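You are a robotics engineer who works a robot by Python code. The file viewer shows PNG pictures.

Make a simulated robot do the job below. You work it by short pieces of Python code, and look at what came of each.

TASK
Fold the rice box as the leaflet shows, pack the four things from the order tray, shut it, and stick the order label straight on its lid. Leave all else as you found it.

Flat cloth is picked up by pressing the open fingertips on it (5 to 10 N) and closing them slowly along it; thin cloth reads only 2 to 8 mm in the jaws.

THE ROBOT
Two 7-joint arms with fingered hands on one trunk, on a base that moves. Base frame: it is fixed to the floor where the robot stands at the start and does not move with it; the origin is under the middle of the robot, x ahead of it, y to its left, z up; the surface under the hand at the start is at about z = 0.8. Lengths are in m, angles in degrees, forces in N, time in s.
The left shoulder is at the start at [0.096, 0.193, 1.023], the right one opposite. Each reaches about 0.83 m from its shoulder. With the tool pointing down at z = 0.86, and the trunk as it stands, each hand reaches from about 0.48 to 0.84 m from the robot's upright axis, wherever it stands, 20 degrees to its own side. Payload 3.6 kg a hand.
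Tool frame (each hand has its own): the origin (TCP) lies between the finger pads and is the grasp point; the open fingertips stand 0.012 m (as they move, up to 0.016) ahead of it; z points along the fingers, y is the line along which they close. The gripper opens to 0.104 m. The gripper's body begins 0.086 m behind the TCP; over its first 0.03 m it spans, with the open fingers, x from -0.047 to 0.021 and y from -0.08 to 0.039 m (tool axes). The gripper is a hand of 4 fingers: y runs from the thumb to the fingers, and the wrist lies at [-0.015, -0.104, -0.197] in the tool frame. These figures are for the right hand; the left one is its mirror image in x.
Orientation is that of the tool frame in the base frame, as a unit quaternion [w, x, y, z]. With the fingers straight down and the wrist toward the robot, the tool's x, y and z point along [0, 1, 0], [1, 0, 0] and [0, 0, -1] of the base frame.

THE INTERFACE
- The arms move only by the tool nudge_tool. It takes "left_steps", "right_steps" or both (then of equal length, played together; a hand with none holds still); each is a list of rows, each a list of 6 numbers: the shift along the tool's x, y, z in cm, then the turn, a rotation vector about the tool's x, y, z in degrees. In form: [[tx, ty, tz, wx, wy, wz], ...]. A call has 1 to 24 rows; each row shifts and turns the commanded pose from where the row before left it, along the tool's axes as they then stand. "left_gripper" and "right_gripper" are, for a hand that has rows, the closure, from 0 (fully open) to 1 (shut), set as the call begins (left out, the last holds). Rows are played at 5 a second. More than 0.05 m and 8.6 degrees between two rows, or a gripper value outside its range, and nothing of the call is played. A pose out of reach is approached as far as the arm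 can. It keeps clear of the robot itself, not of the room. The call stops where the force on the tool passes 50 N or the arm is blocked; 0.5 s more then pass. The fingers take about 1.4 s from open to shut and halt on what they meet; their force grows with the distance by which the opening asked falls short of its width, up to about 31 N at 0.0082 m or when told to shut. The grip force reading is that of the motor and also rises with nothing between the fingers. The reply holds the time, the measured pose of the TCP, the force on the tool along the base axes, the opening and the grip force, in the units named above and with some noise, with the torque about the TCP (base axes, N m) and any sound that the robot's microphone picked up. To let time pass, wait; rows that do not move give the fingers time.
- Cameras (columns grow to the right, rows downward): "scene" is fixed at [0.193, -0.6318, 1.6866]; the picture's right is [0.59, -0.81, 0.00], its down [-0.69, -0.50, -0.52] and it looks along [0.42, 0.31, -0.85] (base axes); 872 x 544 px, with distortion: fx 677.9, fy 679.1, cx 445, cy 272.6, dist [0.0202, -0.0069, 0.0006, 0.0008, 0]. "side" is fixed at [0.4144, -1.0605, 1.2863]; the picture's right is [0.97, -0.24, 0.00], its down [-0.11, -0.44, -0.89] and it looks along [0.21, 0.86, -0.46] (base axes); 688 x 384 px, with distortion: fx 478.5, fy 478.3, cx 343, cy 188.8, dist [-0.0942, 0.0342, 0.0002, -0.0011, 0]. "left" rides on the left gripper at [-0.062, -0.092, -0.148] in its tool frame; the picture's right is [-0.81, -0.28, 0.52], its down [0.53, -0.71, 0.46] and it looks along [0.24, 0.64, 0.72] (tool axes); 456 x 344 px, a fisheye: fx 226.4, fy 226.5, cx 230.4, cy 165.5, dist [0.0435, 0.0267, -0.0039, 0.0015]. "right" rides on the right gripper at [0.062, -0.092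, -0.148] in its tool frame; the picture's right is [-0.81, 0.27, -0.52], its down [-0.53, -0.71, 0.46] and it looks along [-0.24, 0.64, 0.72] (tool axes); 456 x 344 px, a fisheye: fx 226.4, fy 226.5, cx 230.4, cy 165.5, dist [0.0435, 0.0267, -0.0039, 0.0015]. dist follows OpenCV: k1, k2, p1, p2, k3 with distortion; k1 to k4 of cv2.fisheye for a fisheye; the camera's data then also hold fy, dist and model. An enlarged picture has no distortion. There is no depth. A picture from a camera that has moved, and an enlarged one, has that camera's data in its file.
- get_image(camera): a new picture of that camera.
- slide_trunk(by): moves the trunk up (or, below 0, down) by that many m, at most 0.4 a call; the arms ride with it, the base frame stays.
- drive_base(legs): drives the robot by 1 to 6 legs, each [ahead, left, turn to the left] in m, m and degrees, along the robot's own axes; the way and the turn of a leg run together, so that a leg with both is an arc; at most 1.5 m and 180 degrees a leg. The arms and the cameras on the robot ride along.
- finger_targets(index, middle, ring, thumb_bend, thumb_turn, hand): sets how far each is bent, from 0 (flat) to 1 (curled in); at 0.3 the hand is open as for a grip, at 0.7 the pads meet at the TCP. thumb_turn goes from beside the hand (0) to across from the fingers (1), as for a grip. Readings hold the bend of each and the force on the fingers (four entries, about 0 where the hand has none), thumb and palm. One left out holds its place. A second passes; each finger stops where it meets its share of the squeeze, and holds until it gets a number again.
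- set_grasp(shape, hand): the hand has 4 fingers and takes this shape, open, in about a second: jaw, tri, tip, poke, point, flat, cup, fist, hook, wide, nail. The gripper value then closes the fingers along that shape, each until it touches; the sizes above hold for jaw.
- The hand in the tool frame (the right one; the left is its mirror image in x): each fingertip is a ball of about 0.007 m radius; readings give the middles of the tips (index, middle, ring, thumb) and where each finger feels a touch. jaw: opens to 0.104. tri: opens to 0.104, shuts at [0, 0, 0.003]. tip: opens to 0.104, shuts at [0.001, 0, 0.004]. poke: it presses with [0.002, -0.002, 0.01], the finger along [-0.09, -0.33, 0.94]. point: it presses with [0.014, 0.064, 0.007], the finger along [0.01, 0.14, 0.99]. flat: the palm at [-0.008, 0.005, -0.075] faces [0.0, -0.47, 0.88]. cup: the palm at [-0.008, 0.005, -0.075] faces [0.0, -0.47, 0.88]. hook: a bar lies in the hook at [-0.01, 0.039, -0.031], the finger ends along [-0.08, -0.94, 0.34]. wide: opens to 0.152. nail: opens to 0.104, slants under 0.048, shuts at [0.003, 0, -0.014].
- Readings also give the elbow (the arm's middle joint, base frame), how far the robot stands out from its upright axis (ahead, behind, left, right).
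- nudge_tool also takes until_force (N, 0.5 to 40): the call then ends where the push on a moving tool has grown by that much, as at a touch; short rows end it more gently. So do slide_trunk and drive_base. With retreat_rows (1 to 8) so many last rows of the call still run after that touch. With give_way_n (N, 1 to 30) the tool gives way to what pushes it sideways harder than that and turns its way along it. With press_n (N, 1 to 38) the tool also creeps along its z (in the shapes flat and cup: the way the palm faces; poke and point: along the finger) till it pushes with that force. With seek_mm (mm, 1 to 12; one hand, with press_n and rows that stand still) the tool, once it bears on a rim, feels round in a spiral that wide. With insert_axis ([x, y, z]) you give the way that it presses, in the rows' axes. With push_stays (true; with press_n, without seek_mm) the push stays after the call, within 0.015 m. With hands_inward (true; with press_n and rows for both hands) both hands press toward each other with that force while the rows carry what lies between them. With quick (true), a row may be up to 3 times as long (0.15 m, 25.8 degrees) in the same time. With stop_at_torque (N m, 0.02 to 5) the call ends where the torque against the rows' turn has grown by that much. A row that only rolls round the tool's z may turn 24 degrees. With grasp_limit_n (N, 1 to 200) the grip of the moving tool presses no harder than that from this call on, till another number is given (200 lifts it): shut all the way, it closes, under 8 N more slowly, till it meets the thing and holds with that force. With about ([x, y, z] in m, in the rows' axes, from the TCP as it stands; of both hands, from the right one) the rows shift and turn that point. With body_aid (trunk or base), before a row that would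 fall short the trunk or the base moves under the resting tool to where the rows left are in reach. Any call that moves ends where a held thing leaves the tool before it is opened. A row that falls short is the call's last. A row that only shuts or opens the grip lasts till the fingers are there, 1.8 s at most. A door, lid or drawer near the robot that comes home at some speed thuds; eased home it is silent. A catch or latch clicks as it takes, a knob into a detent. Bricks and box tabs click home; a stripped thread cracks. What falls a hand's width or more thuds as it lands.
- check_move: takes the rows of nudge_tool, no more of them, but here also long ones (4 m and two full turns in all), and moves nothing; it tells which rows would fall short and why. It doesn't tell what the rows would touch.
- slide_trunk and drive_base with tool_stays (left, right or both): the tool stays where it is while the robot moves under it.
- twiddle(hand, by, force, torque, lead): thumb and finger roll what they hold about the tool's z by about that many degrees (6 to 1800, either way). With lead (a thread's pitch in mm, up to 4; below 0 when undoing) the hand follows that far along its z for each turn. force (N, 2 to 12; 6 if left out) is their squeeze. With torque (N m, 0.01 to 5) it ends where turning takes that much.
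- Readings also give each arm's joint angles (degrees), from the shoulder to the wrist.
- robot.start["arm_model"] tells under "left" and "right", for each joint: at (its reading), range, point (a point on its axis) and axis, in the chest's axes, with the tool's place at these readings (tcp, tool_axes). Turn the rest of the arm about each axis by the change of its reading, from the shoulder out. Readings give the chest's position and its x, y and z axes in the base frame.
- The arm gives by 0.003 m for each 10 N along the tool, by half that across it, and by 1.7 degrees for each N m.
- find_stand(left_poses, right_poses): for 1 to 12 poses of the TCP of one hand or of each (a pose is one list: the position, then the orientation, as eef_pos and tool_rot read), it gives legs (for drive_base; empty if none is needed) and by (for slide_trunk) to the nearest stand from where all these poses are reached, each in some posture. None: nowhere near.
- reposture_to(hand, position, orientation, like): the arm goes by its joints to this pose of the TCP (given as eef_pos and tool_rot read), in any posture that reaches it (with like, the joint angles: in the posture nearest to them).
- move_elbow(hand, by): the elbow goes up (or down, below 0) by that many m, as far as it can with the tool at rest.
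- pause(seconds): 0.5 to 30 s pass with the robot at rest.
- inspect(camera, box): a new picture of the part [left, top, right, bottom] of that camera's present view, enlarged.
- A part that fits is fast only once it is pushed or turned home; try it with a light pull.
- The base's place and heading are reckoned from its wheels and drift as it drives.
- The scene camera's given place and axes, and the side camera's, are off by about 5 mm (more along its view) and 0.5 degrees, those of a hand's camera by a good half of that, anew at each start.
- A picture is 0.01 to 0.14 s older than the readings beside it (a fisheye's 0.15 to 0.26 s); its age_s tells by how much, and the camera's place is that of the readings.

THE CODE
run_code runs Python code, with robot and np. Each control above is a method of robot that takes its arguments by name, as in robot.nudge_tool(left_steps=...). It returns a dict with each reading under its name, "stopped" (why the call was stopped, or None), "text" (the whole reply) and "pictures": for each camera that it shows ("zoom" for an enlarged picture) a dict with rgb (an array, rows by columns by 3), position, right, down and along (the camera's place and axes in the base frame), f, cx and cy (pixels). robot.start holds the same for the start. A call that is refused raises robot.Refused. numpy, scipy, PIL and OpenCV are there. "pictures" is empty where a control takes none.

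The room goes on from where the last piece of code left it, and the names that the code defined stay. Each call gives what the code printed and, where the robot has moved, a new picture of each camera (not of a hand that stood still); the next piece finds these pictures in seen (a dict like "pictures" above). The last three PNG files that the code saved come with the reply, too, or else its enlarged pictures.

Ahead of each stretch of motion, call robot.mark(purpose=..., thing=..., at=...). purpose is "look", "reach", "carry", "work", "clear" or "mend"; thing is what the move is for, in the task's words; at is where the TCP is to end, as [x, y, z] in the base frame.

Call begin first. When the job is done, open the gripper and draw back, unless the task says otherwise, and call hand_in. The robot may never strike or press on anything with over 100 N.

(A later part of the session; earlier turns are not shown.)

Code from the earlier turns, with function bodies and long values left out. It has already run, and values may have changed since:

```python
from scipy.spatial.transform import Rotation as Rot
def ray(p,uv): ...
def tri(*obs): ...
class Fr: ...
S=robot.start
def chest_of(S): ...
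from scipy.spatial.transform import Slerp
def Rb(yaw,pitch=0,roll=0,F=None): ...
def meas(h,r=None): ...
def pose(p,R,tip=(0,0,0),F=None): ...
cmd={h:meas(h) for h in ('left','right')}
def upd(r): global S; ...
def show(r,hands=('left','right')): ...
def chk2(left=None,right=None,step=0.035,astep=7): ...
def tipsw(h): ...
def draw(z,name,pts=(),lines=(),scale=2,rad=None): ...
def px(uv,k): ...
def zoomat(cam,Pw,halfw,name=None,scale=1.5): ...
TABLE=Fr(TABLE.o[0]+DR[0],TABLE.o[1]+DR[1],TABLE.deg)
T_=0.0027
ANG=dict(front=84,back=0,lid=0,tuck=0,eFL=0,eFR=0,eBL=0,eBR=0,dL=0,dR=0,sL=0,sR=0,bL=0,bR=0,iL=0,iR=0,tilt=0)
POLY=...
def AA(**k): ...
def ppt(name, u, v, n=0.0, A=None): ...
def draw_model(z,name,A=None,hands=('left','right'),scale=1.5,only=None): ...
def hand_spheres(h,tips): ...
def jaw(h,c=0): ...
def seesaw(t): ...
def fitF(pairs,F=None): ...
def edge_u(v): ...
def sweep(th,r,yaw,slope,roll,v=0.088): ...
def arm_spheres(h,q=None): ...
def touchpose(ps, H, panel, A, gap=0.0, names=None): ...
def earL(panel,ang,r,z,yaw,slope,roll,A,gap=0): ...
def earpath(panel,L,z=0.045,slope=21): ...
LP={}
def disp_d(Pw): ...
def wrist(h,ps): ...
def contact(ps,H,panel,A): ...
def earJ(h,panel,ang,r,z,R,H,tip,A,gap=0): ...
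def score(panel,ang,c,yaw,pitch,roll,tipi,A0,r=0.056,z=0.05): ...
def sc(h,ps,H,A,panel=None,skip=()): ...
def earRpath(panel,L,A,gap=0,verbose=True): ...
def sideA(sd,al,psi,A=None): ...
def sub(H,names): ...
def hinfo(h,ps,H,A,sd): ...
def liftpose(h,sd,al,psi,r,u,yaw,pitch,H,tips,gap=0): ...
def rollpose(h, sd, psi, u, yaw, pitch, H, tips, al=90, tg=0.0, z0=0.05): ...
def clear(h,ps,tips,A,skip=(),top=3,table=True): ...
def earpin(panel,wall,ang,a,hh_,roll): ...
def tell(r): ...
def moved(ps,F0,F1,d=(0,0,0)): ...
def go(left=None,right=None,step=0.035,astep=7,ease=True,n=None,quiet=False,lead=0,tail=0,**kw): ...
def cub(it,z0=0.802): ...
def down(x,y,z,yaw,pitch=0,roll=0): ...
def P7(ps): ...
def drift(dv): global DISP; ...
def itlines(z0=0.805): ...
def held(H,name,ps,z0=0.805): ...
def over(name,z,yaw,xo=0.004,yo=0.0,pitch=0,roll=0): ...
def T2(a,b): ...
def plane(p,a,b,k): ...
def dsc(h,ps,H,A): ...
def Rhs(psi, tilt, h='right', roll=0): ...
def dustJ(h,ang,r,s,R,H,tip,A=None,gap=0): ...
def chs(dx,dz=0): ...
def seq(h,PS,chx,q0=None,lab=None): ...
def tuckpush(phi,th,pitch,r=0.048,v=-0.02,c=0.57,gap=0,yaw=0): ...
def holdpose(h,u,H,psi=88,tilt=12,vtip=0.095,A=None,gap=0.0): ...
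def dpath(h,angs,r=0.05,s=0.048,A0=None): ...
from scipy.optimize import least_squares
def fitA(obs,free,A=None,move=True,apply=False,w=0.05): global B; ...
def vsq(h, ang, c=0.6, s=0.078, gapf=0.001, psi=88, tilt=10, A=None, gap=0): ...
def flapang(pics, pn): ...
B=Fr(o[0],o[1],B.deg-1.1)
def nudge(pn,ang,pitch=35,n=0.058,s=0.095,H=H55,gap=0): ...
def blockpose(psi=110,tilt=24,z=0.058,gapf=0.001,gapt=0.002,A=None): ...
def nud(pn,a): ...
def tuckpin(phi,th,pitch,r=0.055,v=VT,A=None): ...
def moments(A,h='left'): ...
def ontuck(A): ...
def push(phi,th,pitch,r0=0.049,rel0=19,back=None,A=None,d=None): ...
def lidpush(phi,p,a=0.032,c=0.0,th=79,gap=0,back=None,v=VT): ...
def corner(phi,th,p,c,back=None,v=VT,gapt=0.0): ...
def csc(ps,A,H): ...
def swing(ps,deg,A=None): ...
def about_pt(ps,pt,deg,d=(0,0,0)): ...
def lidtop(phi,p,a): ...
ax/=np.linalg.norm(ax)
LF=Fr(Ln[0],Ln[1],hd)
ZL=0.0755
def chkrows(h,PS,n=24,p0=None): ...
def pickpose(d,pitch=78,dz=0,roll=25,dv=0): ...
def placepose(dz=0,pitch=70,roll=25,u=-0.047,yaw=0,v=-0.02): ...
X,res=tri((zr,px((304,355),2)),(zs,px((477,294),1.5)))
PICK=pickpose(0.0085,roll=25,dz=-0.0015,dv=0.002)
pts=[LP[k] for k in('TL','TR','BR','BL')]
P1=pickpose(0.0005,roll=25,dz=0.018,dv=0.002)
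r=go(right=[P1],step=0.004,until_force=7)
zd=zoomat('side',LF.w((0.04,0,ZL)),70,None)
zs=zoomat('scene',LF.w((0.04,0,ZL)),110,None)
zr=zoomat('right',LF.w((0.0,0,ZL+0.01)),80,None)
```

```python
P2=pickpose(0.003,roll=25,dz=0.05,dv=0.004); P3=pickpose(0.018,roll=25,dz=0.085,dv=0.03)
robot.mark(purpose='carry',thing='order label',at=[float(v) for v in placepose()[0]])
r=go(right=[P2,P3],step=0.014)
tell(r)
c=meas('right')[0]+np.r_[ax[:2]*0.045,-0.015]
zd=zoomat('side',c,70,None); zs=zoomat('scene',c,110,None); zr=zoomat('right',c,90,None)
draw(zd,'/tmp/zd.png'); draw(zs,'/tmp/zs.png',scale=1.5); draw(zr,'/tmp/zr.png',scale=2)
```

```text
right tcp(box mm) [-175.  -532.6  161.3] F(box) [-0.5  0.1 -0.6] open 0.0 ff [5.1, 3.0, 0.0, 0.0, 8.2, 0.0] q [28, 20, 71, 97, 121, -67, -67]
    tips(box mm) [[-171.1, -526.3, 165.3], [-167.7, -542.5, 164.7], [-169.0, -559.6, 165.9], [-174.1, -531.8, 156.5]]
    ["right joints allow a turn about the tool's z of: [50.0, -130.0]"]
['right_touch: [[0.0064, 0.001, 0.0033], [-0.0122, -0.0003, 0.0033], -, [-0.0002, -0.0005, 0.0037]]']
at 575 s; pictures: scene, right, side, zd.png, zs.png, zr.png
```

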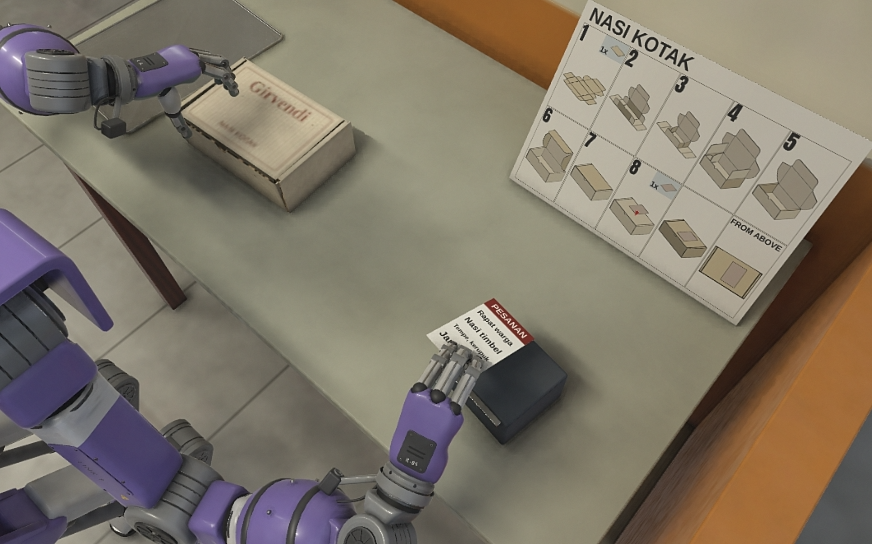

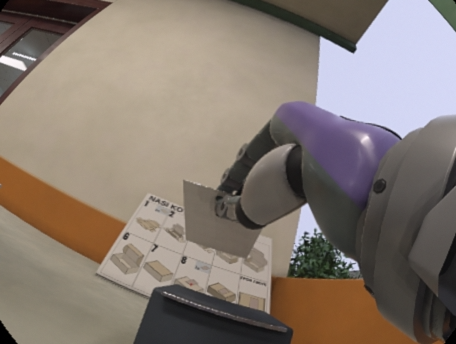

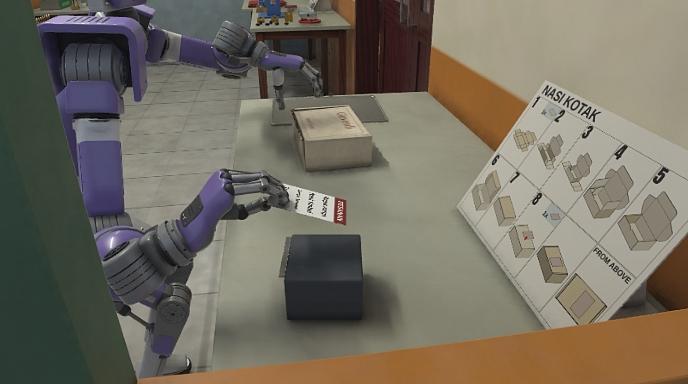

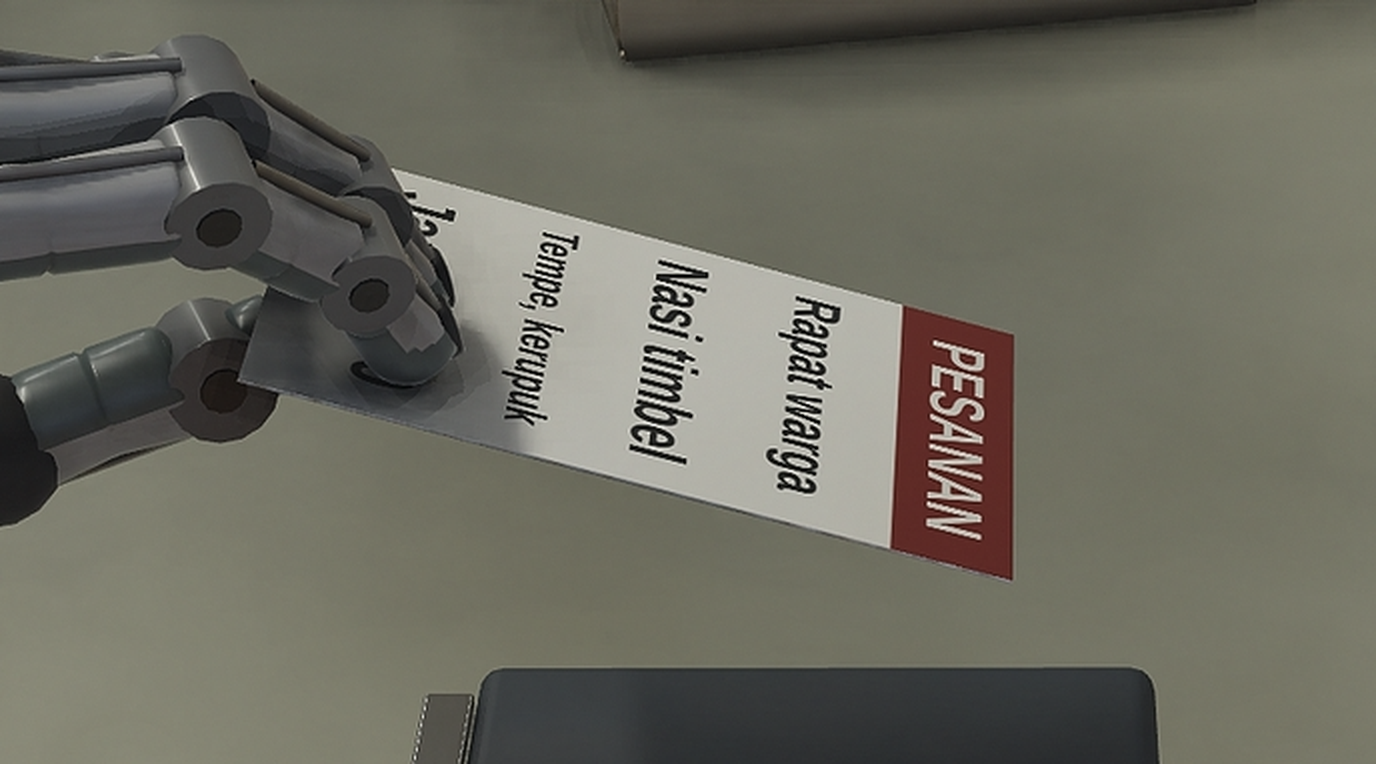

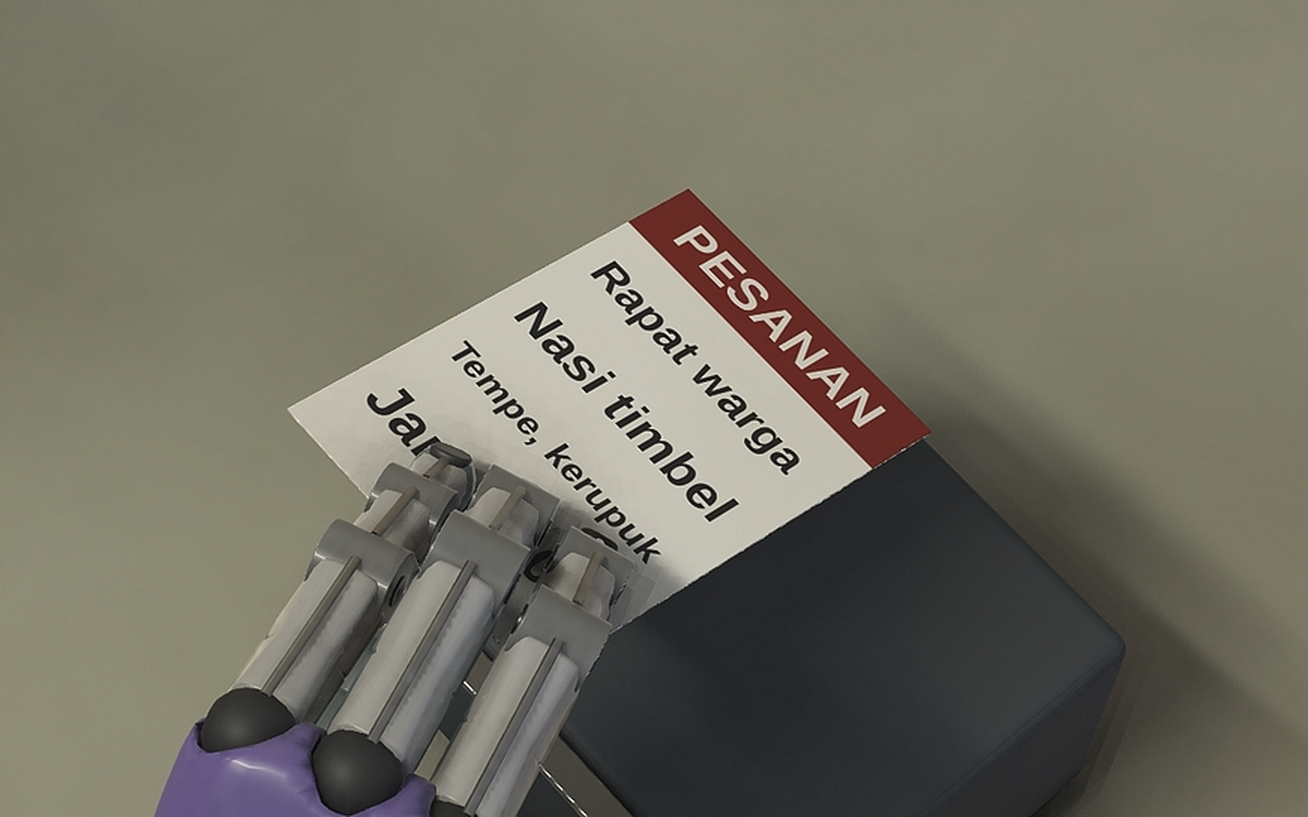

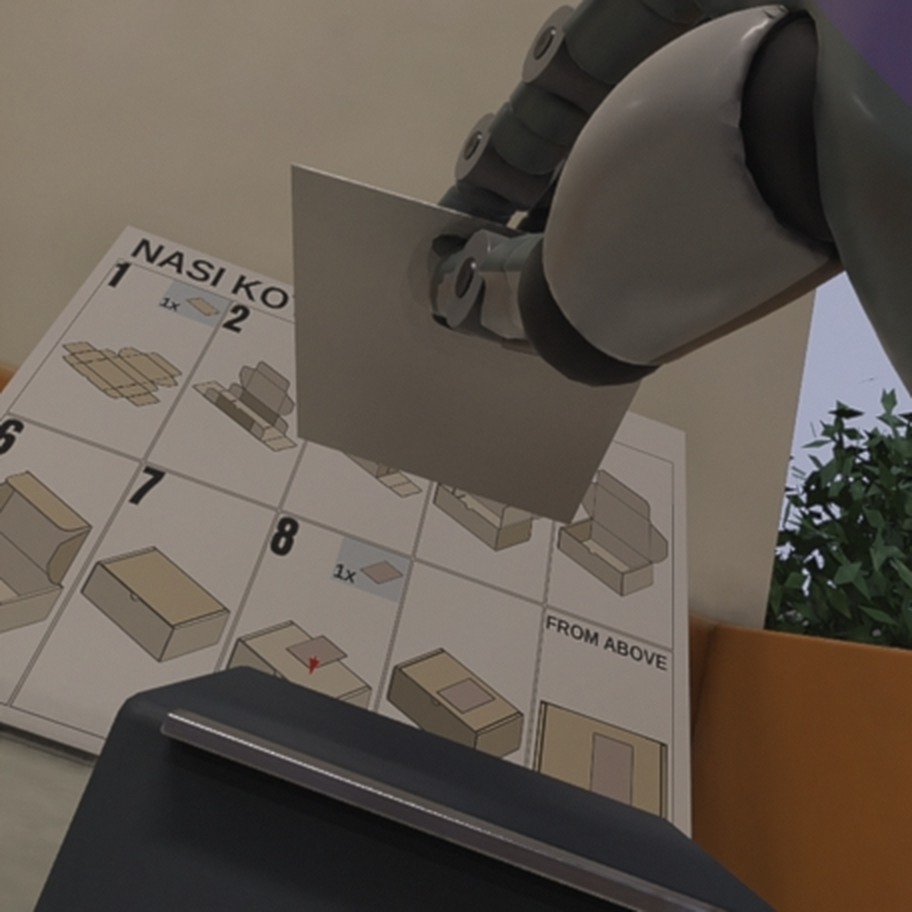

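```python
LL,LW=0.1142,0.0762
LM={'TL':(LL/2,LW/2,0),'TR':(LL/2,-LW/2,0),'BL':(-LL/2,LW/2,0),'BR':(-LL/2,-LW/2,0),'rL':(LL/2-0.0183,LW/2,0),'rR':(LL/2-0.0183,-LW/2,0)}
LM={k:np.array(v,float) for k,v in LM.items()}
def fitL(obs,P0,R0_):
    def res(x):
        R=Rot.from_rotvec(x[3:]).as_matrix()@R0_; out=[]
        for p,k,d in obs:
            for nm,uv in d.items():
                o,dd=ray(p,px(uv,k)); out+=list(np.cross(P0+x[:3]+R@LM[nm]-o,dd)*1000)
        return out
    s=least_squares(res,np.zeros(6)); R=Rot.from_rotvec(s.x[3:]).as_matrix()@R0_
    print('res mm',np.linalg.norm(s.fun.reshape(-1,3),axis=1).round(1)); return P0+s.x[:3],R
def descL(L,F=None):
    F=F or B; e=Rot.from_matrix(F.R.T@L[1]).as_euler('ZYX',degrees=True)
    print('label centre',(F.b(L[0])*1000).round(1),'yaw %.1f pitch(down) %.1f roll %.1f'%tuple(e),{k:(F.b(L[0]+L[1]@LM[k])*1000).round(1).tolist() for k in('TL','TR','BL','BR')})
oS=(zd,2,dict(TL=(1013,335),TR=(1013,579),BR=(238,381),rL=(903,305),rR=(890,547)))
oC=(zs,1.5,dict(TL=(688,188),TR=(931,433),BL=(287,409),rL=(628,222),rR=(872,467)))
oR=(zr,2,dict(BL=(291,165),TL=(298,437),TR=(570,523)))
Lp=fitL([oS,oC],c,LF.R); descL(Lp,LF)
Lp2=fitL([oS,oC,oR],c,LF.R); descL(Lp2,LF)
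H=meas('right'); LH=(H[1].T@(Lp[0]-H[0]),H[1].T@Lp[1]); print(LH)
zbs=zoomat('scene',B.w((0,0,0.05)),110,None); zbd=zoomat('side',B.w((0,0,0.05)),57,None); zbl=zoomat('left',B.w((0,-0.03,0.06)),120,None)
A0=AA(lid=92,tuck=88,front=87,back=92,dL=90,dR=90)
draw_model(zbs,'/tmp/zs.png',A=A0,hands=(),scale=2,only=('lid','front','back','sL','sR')); draw_model(zbd,'/tmp/zd.png',A=A0,hands=(),scale=2,only=('lid','front','back','sL','sR')); draw_model(zbl,'/tmp/zl.png',A=A0,hands=(),scale=2,only=('lid','front','back','sL','sR'))
print({k:v for k,v in POLY.items() if k in('lid','front','back','sL','sR','bR','bL')})
```

```text
res mm [0.3 0.2 0.4 0.1 0.3 0.2 0.4 0.1 0.1 0.4]
label centre [ 63.7  28.1 148.5] yaw -0.6 pitch(down) 16.3 roll -1.0 {'TL': [118.7, 65.6, 131.8], 'TR': [118.3, -10.5, 133.1], 'BL': [9.1, 66.7, 163.9], 'BR': [8.7, -9.5, 165.3]}
res mm [0.6 0.4 0.4 0.5 0.4 0.4 0.1 0.2 0.1 0.5 0.4 1.  1.3]
label centre [ 63.8  28.3 148.1] yaw -0.8 pitch(down) 16.4 roll -1.2 {'TL': [118.9, 65.6, 131.2], 'TR': [118.3, -10.6, 132.8], 'BL': [9.3, 67.1, 163.5], 'BR': [8.7, -9.1, 165.0]}
(array([-0.0202881 , -0.00245272,  0.04466861]), array([[-0.42724309,  0.9039604 , -0.01785888],
       [-0.07211704, -0.01438224,  0.99729248],
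       [ 0.90125605,  0.42737425,  0.07133566]]))
{'front': [(-0.157, -0.121), (-0.079, -0.121), (-0.079, 0.121), (-0.157, 0.121)], 'back': [(0.079, -0.121), (0.156, -0.121), (0.156, 0.121), (0.079, 0.121)], 'lid': [(0.156, -0.112), (0.308, -0.112), (0.308, 0.112), (0.156, 0.112)], 'sL': [(-0.079, 0.122), (0.079, 0.122), (0.079, 0.201), (-0.079, 0.201)], 'bL': [(-0.076, 0.201), (0.076, 0.201), (0.076, 0.207), (-0.076, 0.207)], 'sR': [(-0.079, -0.122), (0.079, -0.122), (0.079, -0.201), (-0.079, -0.201)], 'bR': [(-0.076, -0.201), (0.076, -0.201), (0.076, -0.207), (-0.076, -0.207)]}
at 575 s; pictures: zs.png, zd.png, zl.png
```

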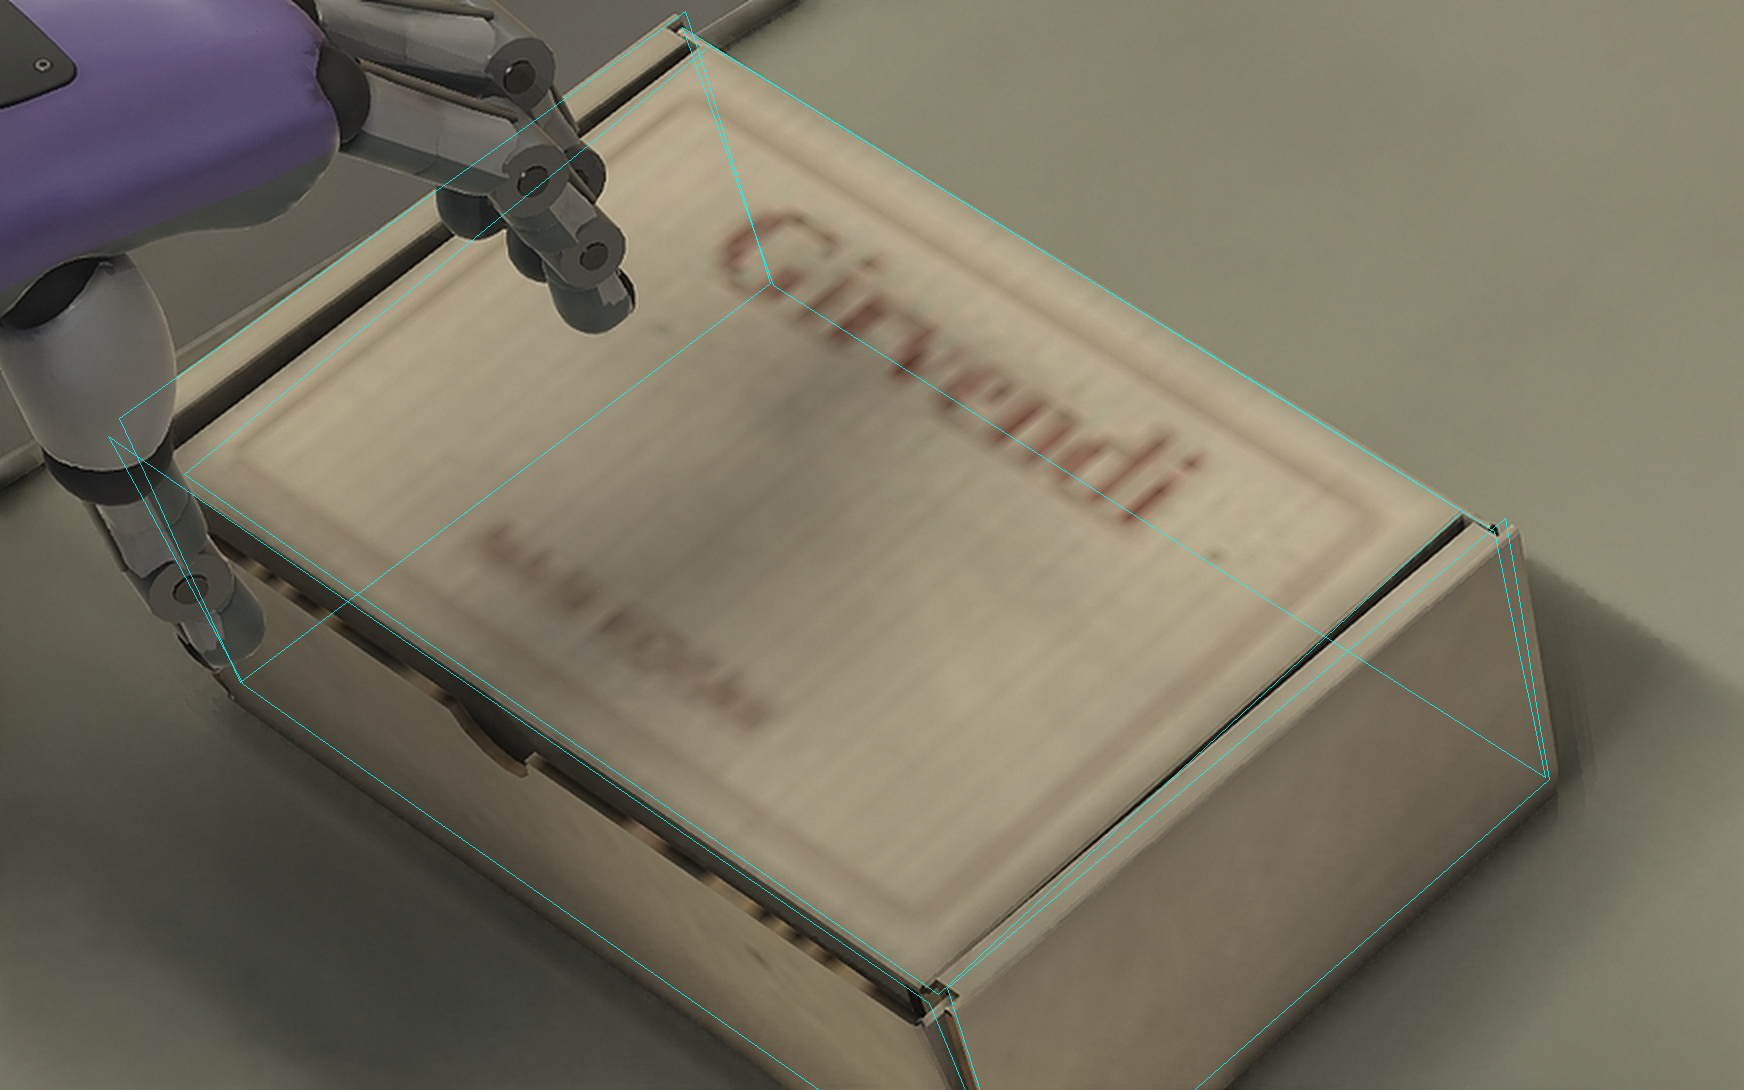

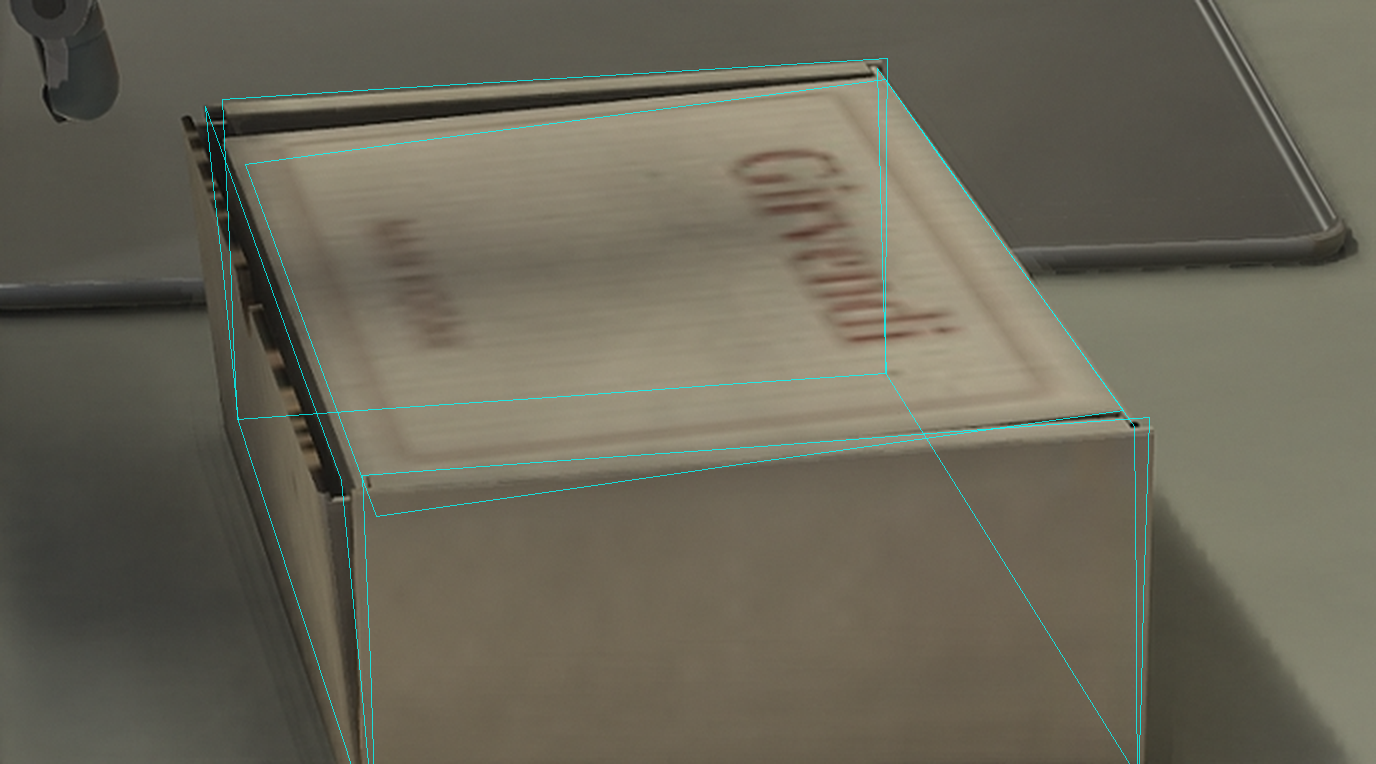

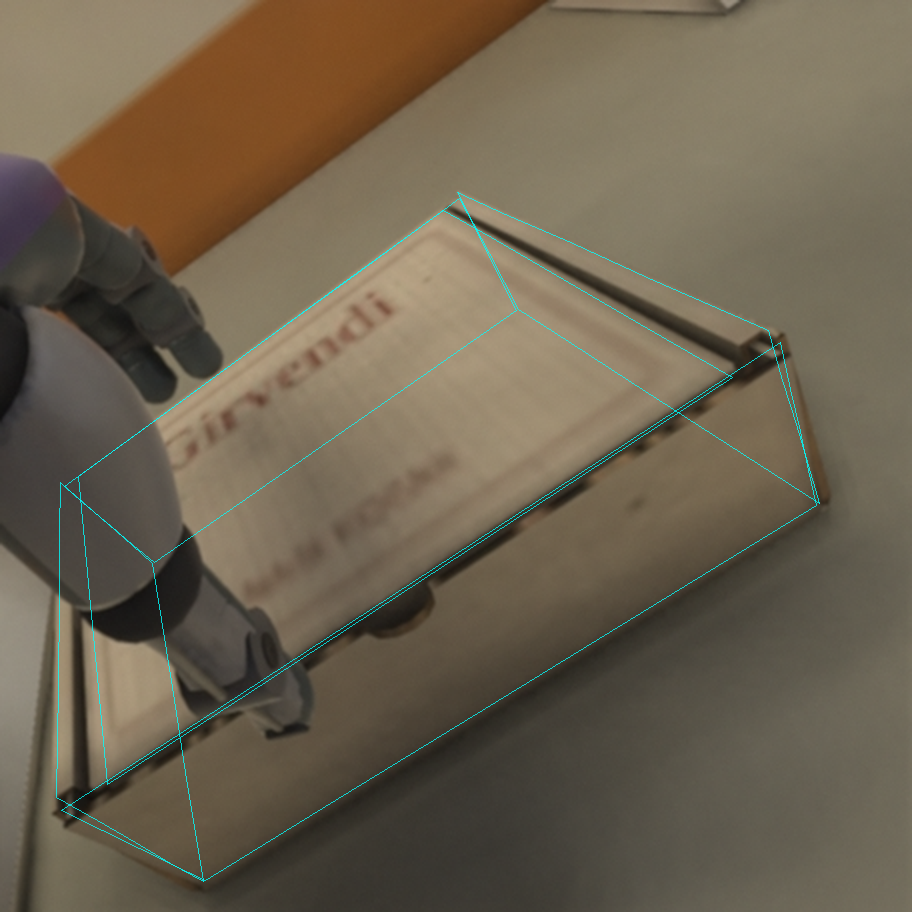

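```python
n_=-T_
obs=[(zbs,(1462,515),2,'lid',0.156,-0.112,n_),(zbs,(921,975),2,'lid',0.308,-0.112,n_),(zbs,(698,46),2,'lid',0.156,0.112,n_),
(zbd,(226,137),2,'lid',0.308,0.112,n_),(zbd,(877,78),2,'lid',0.156,0.112,n_),(zbd,(1120,412),2,'lid',0.156,-0.112,n_),(zbd,(355,484),2,'lid',0.308,-0.112,n_),
(zbl,(444,208),2,'lid',0.156,-0.112,n_),(zbl,(741,360),2,'lid',0.308,-0.112,n_),(zbl,(88,787),2,'lid',0.308,0.112,n_)]
A1=fitA(obs,['lid'],AA(lid=90,tuck=88,front=86,back=91.5,dL=90,dR=90),apply=False,w=0.01)
for nm,o_ in (('BR',[(zbs,(1462,515)),(zbd,(1120,412)),(zbl,(444,208))]),('FR',[(zbs,(921,975)),(zbd,(355,484)),(zbl,(741,360))]),('BL',[(zbs,(698,46)),(zbd,(877,78))]),('FL',[(zbd,(226,137)),(zbl,(88,787))])):
    X,res=tri(*[(p,px(uv,2)) for p,uv in o_]); print(nm,(B.b(X)*1000).round(1),(np.array(res)*1000).round(1))
print([ (ppt('lid',u,0,n_,A1)*1000).round(1) for u in (0.156,0.232,0.308)], T_)
```

```text
{'lid': 90.4, 'du': -3.5, 'dv': -1.1, 'yaw': 0.1} res mm [1.6 0.9 0.5 1.4 1.9 2.8 1.4 1.4 0.3 2. ]
BR [  75.6 -112.6   80. ] [0.4 0.4 0.8]
FR [ -78.8 -113.2   77.5] [1.  1.1 0.2]
BL [ 74.7 114.3  79.4] [0.1 0.1]
FL [-78.7 113.6  76. ] [0.9 0.9]
[array([76.9,  0. , 82.4]), array([ 0.9,  0. , 79.9]), array([-75. ,   0. ,  77.3])] 0.0027
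at 575 s; pictures: none, as the robot has not moved
```

```python
o=B.w((-0.0018,0.0005,0)); B=Fr(o[0],o[1],B.deg+0.1)
ANG.update(lid=89.6,tuck=88,front=85.5,back=91.5,dL=90,dR=90)
print([ (ppt('lid',u,0,n_)*1000).round(1) for u in (0.156,0.232,0.308)])
def zlid(u): return 0.0783+0.019*u
VT=-0.020
def labpose(slope,dz=0,du=0,dv=0,yaw=0):
    R=B.R@Rot.from_euler('ZY',[yaw,slope],degrees=True).as_matrix(); far=B.w((LL/2+du,VT+dv,zlid(LL/2)+0.0005+dz)); return far-R@np.array([LL/2,0,0]),R
def handfor(L,LH_=None):
    LH_=LH_ or LH; R=L[1]@LH_[1].T; return L[0]-R@LH_[0],R
def flatten(Hc,s0,s1):   # keep the hand's attitude, bring the pinch round the label's far edge
    far=labpose(s0)[0]+labpose(s0)[1]@np.array([LL/2,0,0]); pin=Hc[0]+Hc[1]@np.array([0,0,0.003])
    Rw=Rot.from_rotvec(B.R[:,1]*np.radians(s1-s0)).as_matrix(); return Hc[0]+(far+Rw@(pin-far)-pin),Hc[1]
for s0 in (18,21,24,27):
    Hc=handfor(labpose(s0))
    for s1 in (15,13):
        Hf=flatten(Hc,s0,s1); print(s0,s1,(B.b(Hf[0])*1000).round(1),clear('right',Hf,jaw('right',1),ANG,top=3),clear('right',Hf,jaw('right',0.88),ANG,top=2))
robot.mark(purpose='reach',thing='order label',at=[float(v) for v in B.w((0.045,-0.02,0.095))])
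r=upd(robot.set_grasp(shape='poke',hand='left')); print(S['left_fingertips'],S['left_opening']); show(r,['left'])
zs=zoomat('scene',meas('left')[0],110,'/tmp/zs.png'); zd=zoomat('side',meas('left')[0],57,'/tmp/zd.png',2)
```

```text
[array([76.9,  0. , 82.4]), array([ 0.9,  0. , 80.9]), array([-75. ,   0. ,  79.5])]
18 15 [-45.7 -20.8 106.4] [(0, 'TABLE', 'wrist'), (5, 'front', 'th2'), (8, 'lid', 'th2')] [(0, 'TABLE', 'wrist'), (2, 'front', 'th2')]
18 13 [-46.6 -20.8 102.9] [(-3, 'TABLE', 'wrist'), (1, 'front', 'th2'), (5, 'lid', 'th2')] [(-3, 'TABLE', 'wrist'), (-1, 'front', 'th2')]
21 15 [-45.7 -20.8 106.6] [(7, 'front', 'th2'), (9, 'lid', 'th2'), (11, 'TABLE', 'wrist')] [(4, 'front', 'th2'), (5, 'lid', 'th3')]
21 13 [-46.5 -20.8 103.1] [(4, 'front', 'th2'), (6, 'lid', 'th2'), (7, 'TABLE', 'wrist')] [(1, 'front', 'th2'), (1, 'lid', 'th3')]
24 15 [-45.7 -20.8 106.7] [(10, 'front', 'th2'), (11, 'lid', 'th3'), (13, 'tuck', 'th2')] [(5, 'lid', 'th3'), (6, 'front', 'th2')]
24 13 [-46.5 -20.8 103.2] [(6, 'front', 'th2'), (7, 'lid', 'th3'), (9, 'tuck', 'th2')] [(1, 'lid', 'th3'), (2, 'front', 'th2')]
27 15 [-45.6 -20.8 106.9] [(11, 'lid', 'th3'), (12, 'front', 'th2'), (15, 'tuck', 'th2')] [(5, 'lid', 'th3'), (8, 'front', 'th2')]
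27 13 [-46.5 -20.8 103.3] [(7, 'lid', 'th3'), (8, 'front', 'th2'), (11, 'tuck', 'th2')] [(2, 'lid', 'th3'), (4, 'front', 'th2')]
[[-0.0019, 0.0038, 0.0046], [0.0094, -0.004, -0.0423], [0.0253, -0.0073, -0.0497], [-0.0096, 0.0007, -0.0394]] 0.0002
left tcp(box mm) [-64.3  15.2 141.3] F(box) [-0.1 -0.7  0.5] open 0.0002 ff [0.1, 0.0, 0.0, 0.1, 0.0, 0.1] q [98, 29, -65, 133, 21, -100, 68]
    tips(box mm) [[-59.4, 12.5, 138.4], [-82.1, 27.1, 179.2], [-85.5, 43.7, 184.9], [-79.4, 7.5, 178.2]]
at 576 s; pictures: scene, left, side, zs.png, zd.png
```

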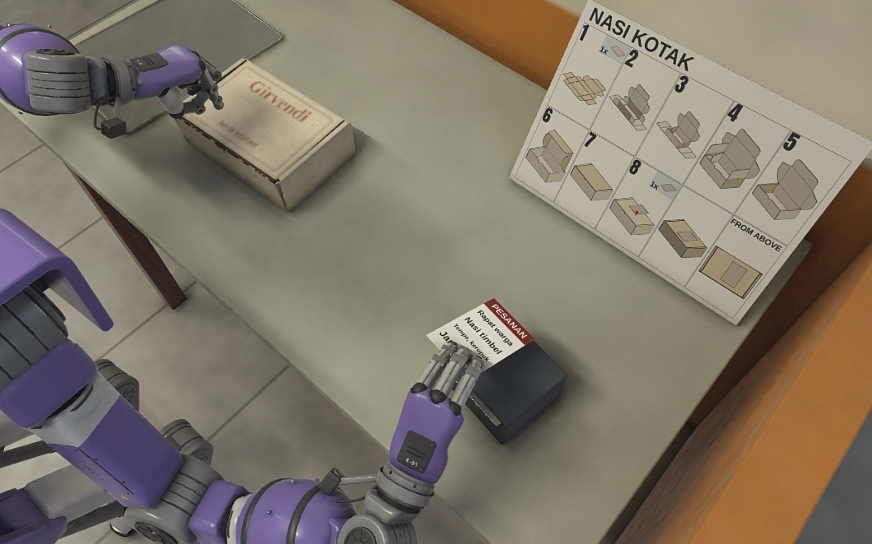

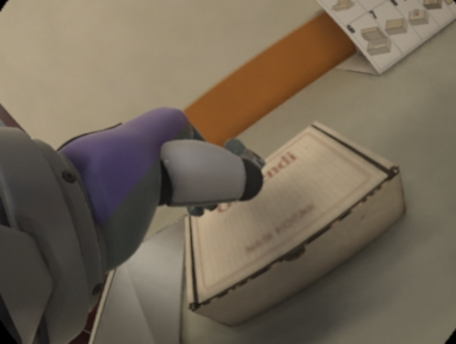

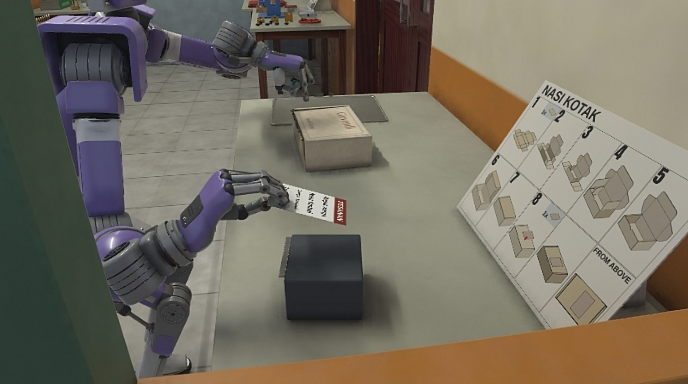

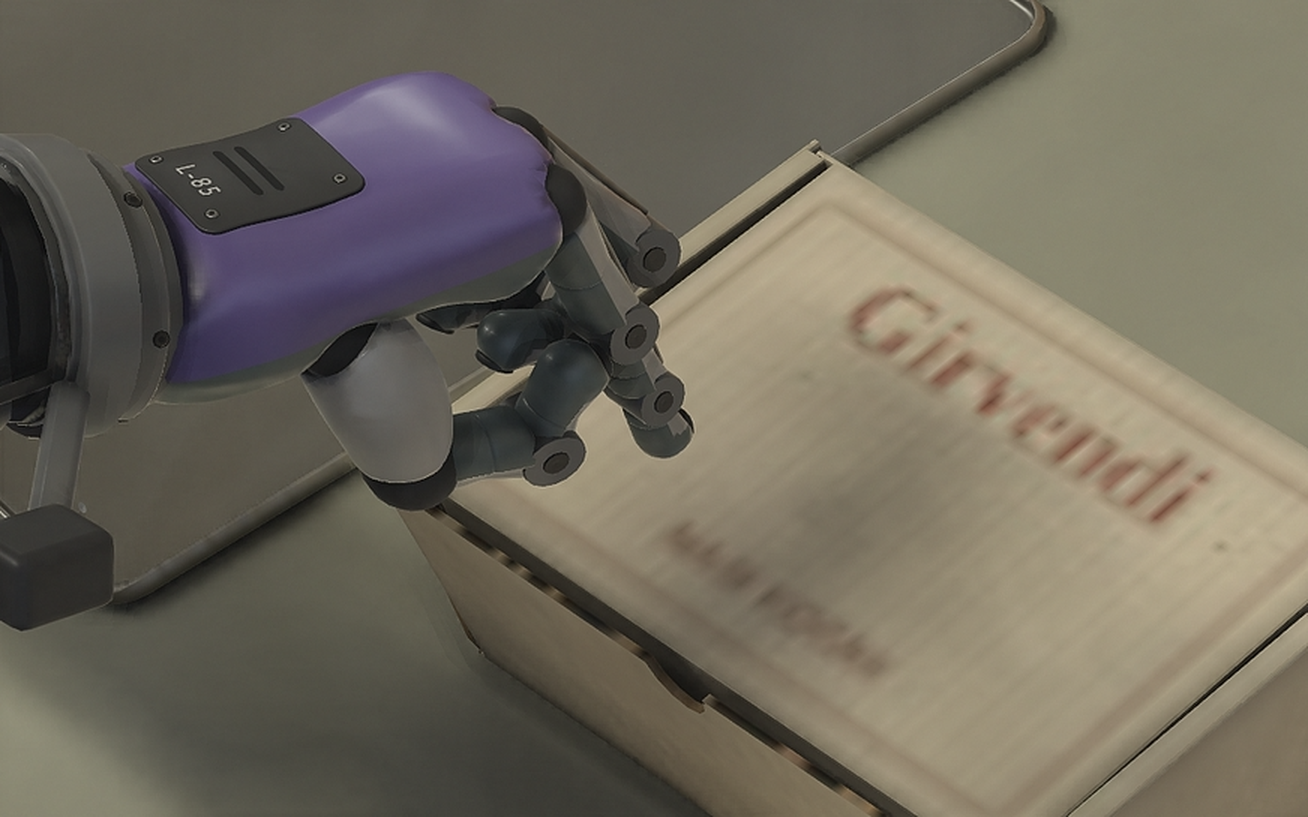

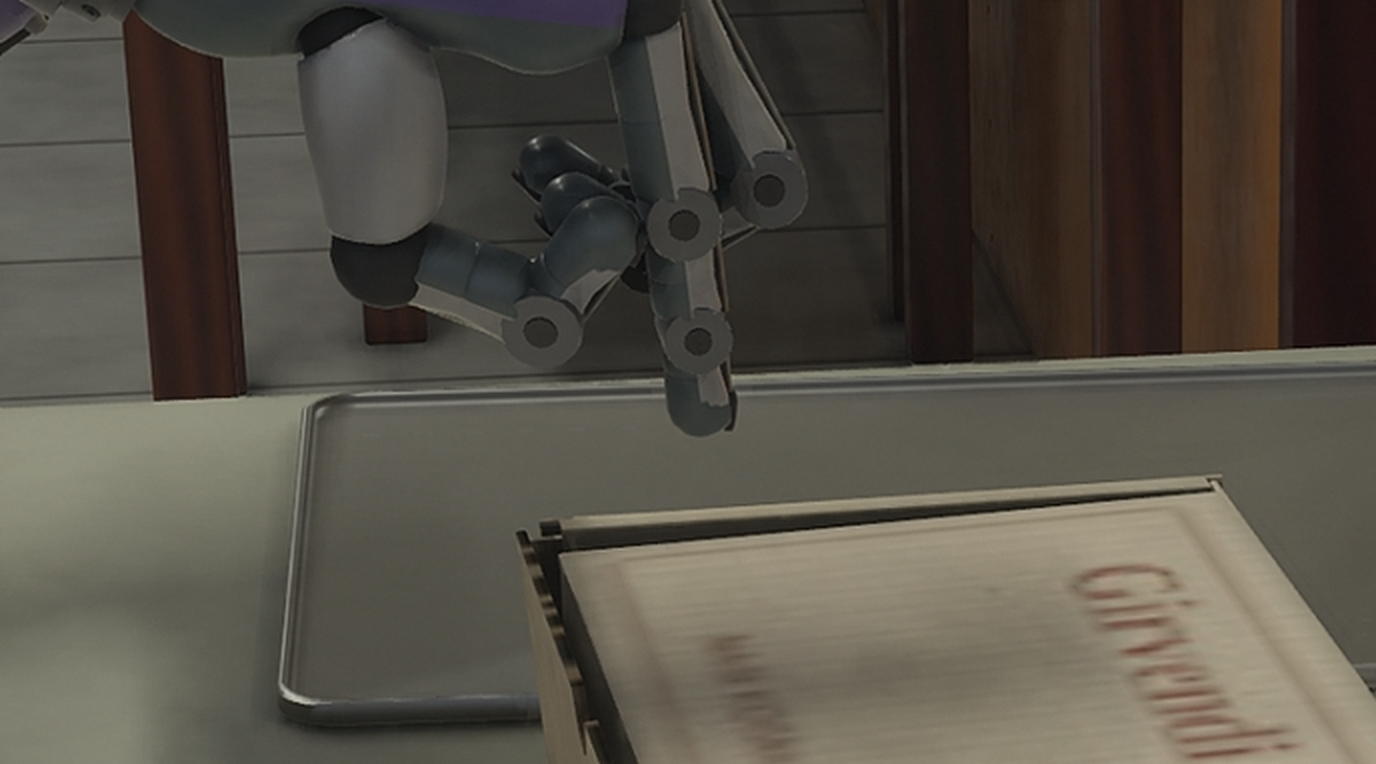

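```python
PK=np.array([-0.002,0.004,0.0046]); RL=Rb(-55,22)
def pk(u,v,z): return pose((u,v,z+0.007),RL,PK)
HPK=hand_spheres('left',S['left_fingertips'])
s0,s1=24,15.5
Hc=handfor(labpose(s0)); Hf=flatten(Hc,s0,s1); Hh=handfor(labpose(s0,0.012)); Hh2=handfor(labpose(s0,0.032,dv=-0.03))
mid=Slerp([0,1],Rot.from_matrix([cmd['right'][1],Hc[1]]))
C0=(np.array([0.52,-0.39,0.975]),mid(0.25).as_matrix()); C1=(np.array([0.585,-0.27,0.98]),mid(0.55).as_matrix()); C2=(np.array([0.622,-0.11,0.972]),mid(0.9).as_matrix())
WR=[C0,C1,C2,Hh2,Hh]; LW0=pk(0.043,0.028,0.125); LP1=pk(0.045,VT,0.082)
chk2(right=WR,left=[LW0]); chk2(right=WR+[Hc,Hf,(Hf[0]+B.R@np.array([-0.05,-0.02,0.01]),Hf[1])],left=[LW0,LP1,pk(0,VT,0.08),pk(-0.045,VT,0.078)])
def hh(pl,pr,c=1):
    a=pl[0]+HPK[1]@pl[1].T; nm,C,r=jaw('right',c); b=pr[0]+C@pr[1].T; D=np.linalg.norm(a[:,None]-b[None],axis=2)-HPK[2][:,None]-r[None]; i,j=np.unravel_index(D.argmin(),D.shape); return round(D.min()*1000),HPK[0][i],nm[j]
print(hh(LW0,Hh2),hh(LW0,Hh),hh(LP1,Hf),hh(LP1,Hf,0.85))
def labd(pl,L):
    q=(pl[0]+HPK[1]@pl[1].T-L[0])@L[1]; d=np.linalg.norm(np.maximum(np.abs(q)-[LL/2,LW/2,0],0),axis=1)-HPK[2]; o=np.argsort(d); 
    out={}
    for i in o: out.setdefault(HPK[0][i],round(d[i]*1000))
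    return list(out.items())[:5]
print(labd(LW0,labpose(s0,0.012)),labd(LW0,labpose(s0,0.032,dv=-0.03)),labd(LP1,labpose(s1)))
seq('right',[cmd['right']]+WR+[Hf],chest_of(S)); seq('left',[cmd['left'],LW0,LP1],chest_of(S))
```

```text
['every row is in reach']
['every row is in reach']
(88, 'idx1', 'idx3') (65, 'th2', 'idx3') (35, 'th1', 'idx3') (32, 'th1', 'idx3')
[('idx3', 25), ('idx2', 40), ('th2', 45), ('th3', 45), ('mid3', 54)] [('idx3', 34), ('idx2', 35), ('idx1', 51), ('mid2', 56), ('mid1', 57)] [('idx3', -2), ('idx2', 14), ('th2', 15), ('th3', 15), ('th1', 17)]
    0 e 0.000 [29, 20, 72, 97, 121, -67, -67] elbow [ 0.17 -0.24  0.8 ] wrist [ 0.26 -0.5   0.9 ]
    1 e 0.000 [29, 17, 63, 107, 115, -59, -62] elbow [ 0.17 -0.22  0.8 ] wrist [ 0.31 -0.45  0.92]
    2 e 0.000 [28, 13, 43, 121, 102, -43, -54] elbow [ 0.17 -0.2   0.79] wrist [ 0.38 -0.34  0.93]
    3 e 0.000 [27, 12, 13, 132, 67, -24, -33] elbow [ 0.17 -0.18  0.78] wrist [ 0.42 -0.2   0.93]
    4 e 0.000 [27, -3, -9, 131, 35, -19, -24] elbow [ 0.17 -0.09  0.77] wrist [ 0.42 -0.06  0.91]
    5 e 0.000 [26, -4, -14, 127, 31, -14, -24] elbow [ 0.17 -0.08  0.77] wrist [ 0.43 -0.03  0.89]
    6 e 0.000 [24, 0, -16, 124, 31, -7, -23] elbow [ 0.16 -0.1   0.77] wrist [ 0.42 -0.03  0.87]
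    0 e 0.000 [100, 30, -67, 133, 23, -99, 70] elbow [0.45 0.41 0.98] wrist [0.44 0.14 1.09]
    1 e 0.000 [105, 40, -65, 95, 85, -45, -9] elbow [0.43 0.46 1.02] wrist [0.63 0.26 1.08]
    2 e 0.000 [102, 34, -68, 93, 76, -41, -4] elbow [0.44 0.43 0.99] wrist [0.63 0.21 1.04]
at 576 s; pictures: scene, side
```

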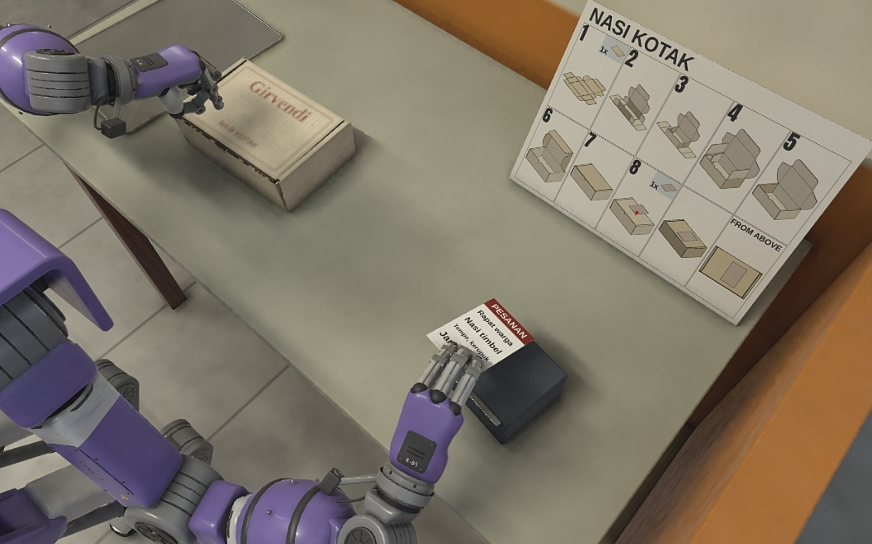

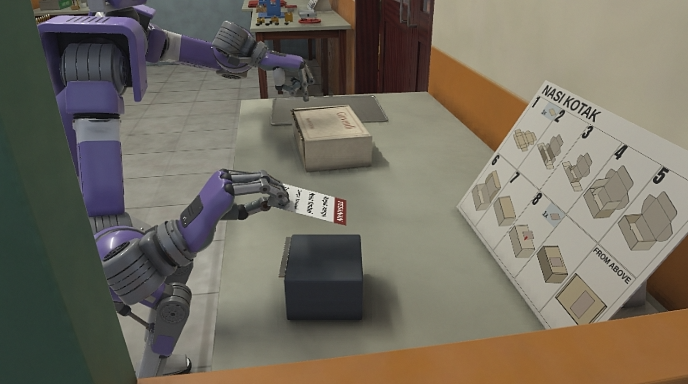

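```python
Hh=handfor(labpose(s0,0.014)); WR=[C0,C1,C2,Hh2,Hh]
robot.mark(purpose='carry',thing='order label',at=[float(v) for v in Hf[0]])
r=go(right=WR,left=[LW0],step=0.03,n=24)
for h in('left','right'): print(h,(meas(h)[0]-cmd[h][0]).round(4))
Ca,ra=arm_spheres('right'); t=TABLE.b(Ca); print('arm-table',((np.hypot(np.maximum(-t[:,0],0),np.maximum(t[:,2],0))-ra)*1000).round(),S['right_elbow'])
H=meas('right'); Lq=(H[0]+H[1]@LH[0],H[1]@LH[1]); descL(Lq)
c=B.w((0,-0.02,0.10))
zd=zoomat('side',c,57,None); zs=zoomat('scene',c,85,None); zl=zoomat('left',c,110,None)
cp=[Lq[0]+Lq[1]@LM[k] for k in LM]
draw(zd,'/tmp/zd.png',pts=cp); draw(zs,'/tmp/zs.png',pts=cp,scale=1.5); draw(zl,'/tmp/zl.png',pts=cp,scale=2)
```

```text
left tcp(box mm) [ 41.5  32.3 135.2] F(box) [0.2 0.5 0.4] open 0.0002 ff [0.1, 0.0, 0.0, 0.0, 0.0, 0.0] q [103, 39, -61, 95, 83, -47, -10]
    tips(box mm) [[40.0, 30.0, 132.3], [36.8, 54.5, 177.2], [45.9, 68.5, 184.1], [26.0, 44.4, 172.0]]
right tcp(box mm) [-40.1 -21.9 135. ] F(box) [-0.1 -0.1 -0.4] open 0.0 ff [5.2, 3.0, 0.1, 0.0, 7.9, 0.1] q [26, -2, -14, 127, 26, -13, -18]
    tips(box mm) [[-37.1, -15.0, 138.7], [-30.5, -30.1, 137.0], [-28.1, -47.1, 137.6], [-40.0, -20.8, 130.2]]
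    ["left joints allow a turn about the tool's z of: [110.0, -180.0]", "right joints allow a turn about the tool's z of: [10.0, -250.0]"]
left [-0.0001 -0.0013  0.0004]
right [ 0.0002 -0.0011 -0.0011]
arm-table [180. 100.  51.  20.  27.  49. 216. 192.] [0.1683, -0.0856, 0.772]
label centre [  5.2 -21.2 116. ] yaw -0.1 pitch(down) 24.0 roll 0.0 {'TL': [57.4, 16.9, 92.8], 'TR': [57.3, -59.3, 92.8], 'BL': [-46.9, 17.0, 139.3], 'BR': [-47.0, -59.2, 139.2]}
at 582 s; pictures: scene, right, left, side, zd.png, zs.png, zl.png
```

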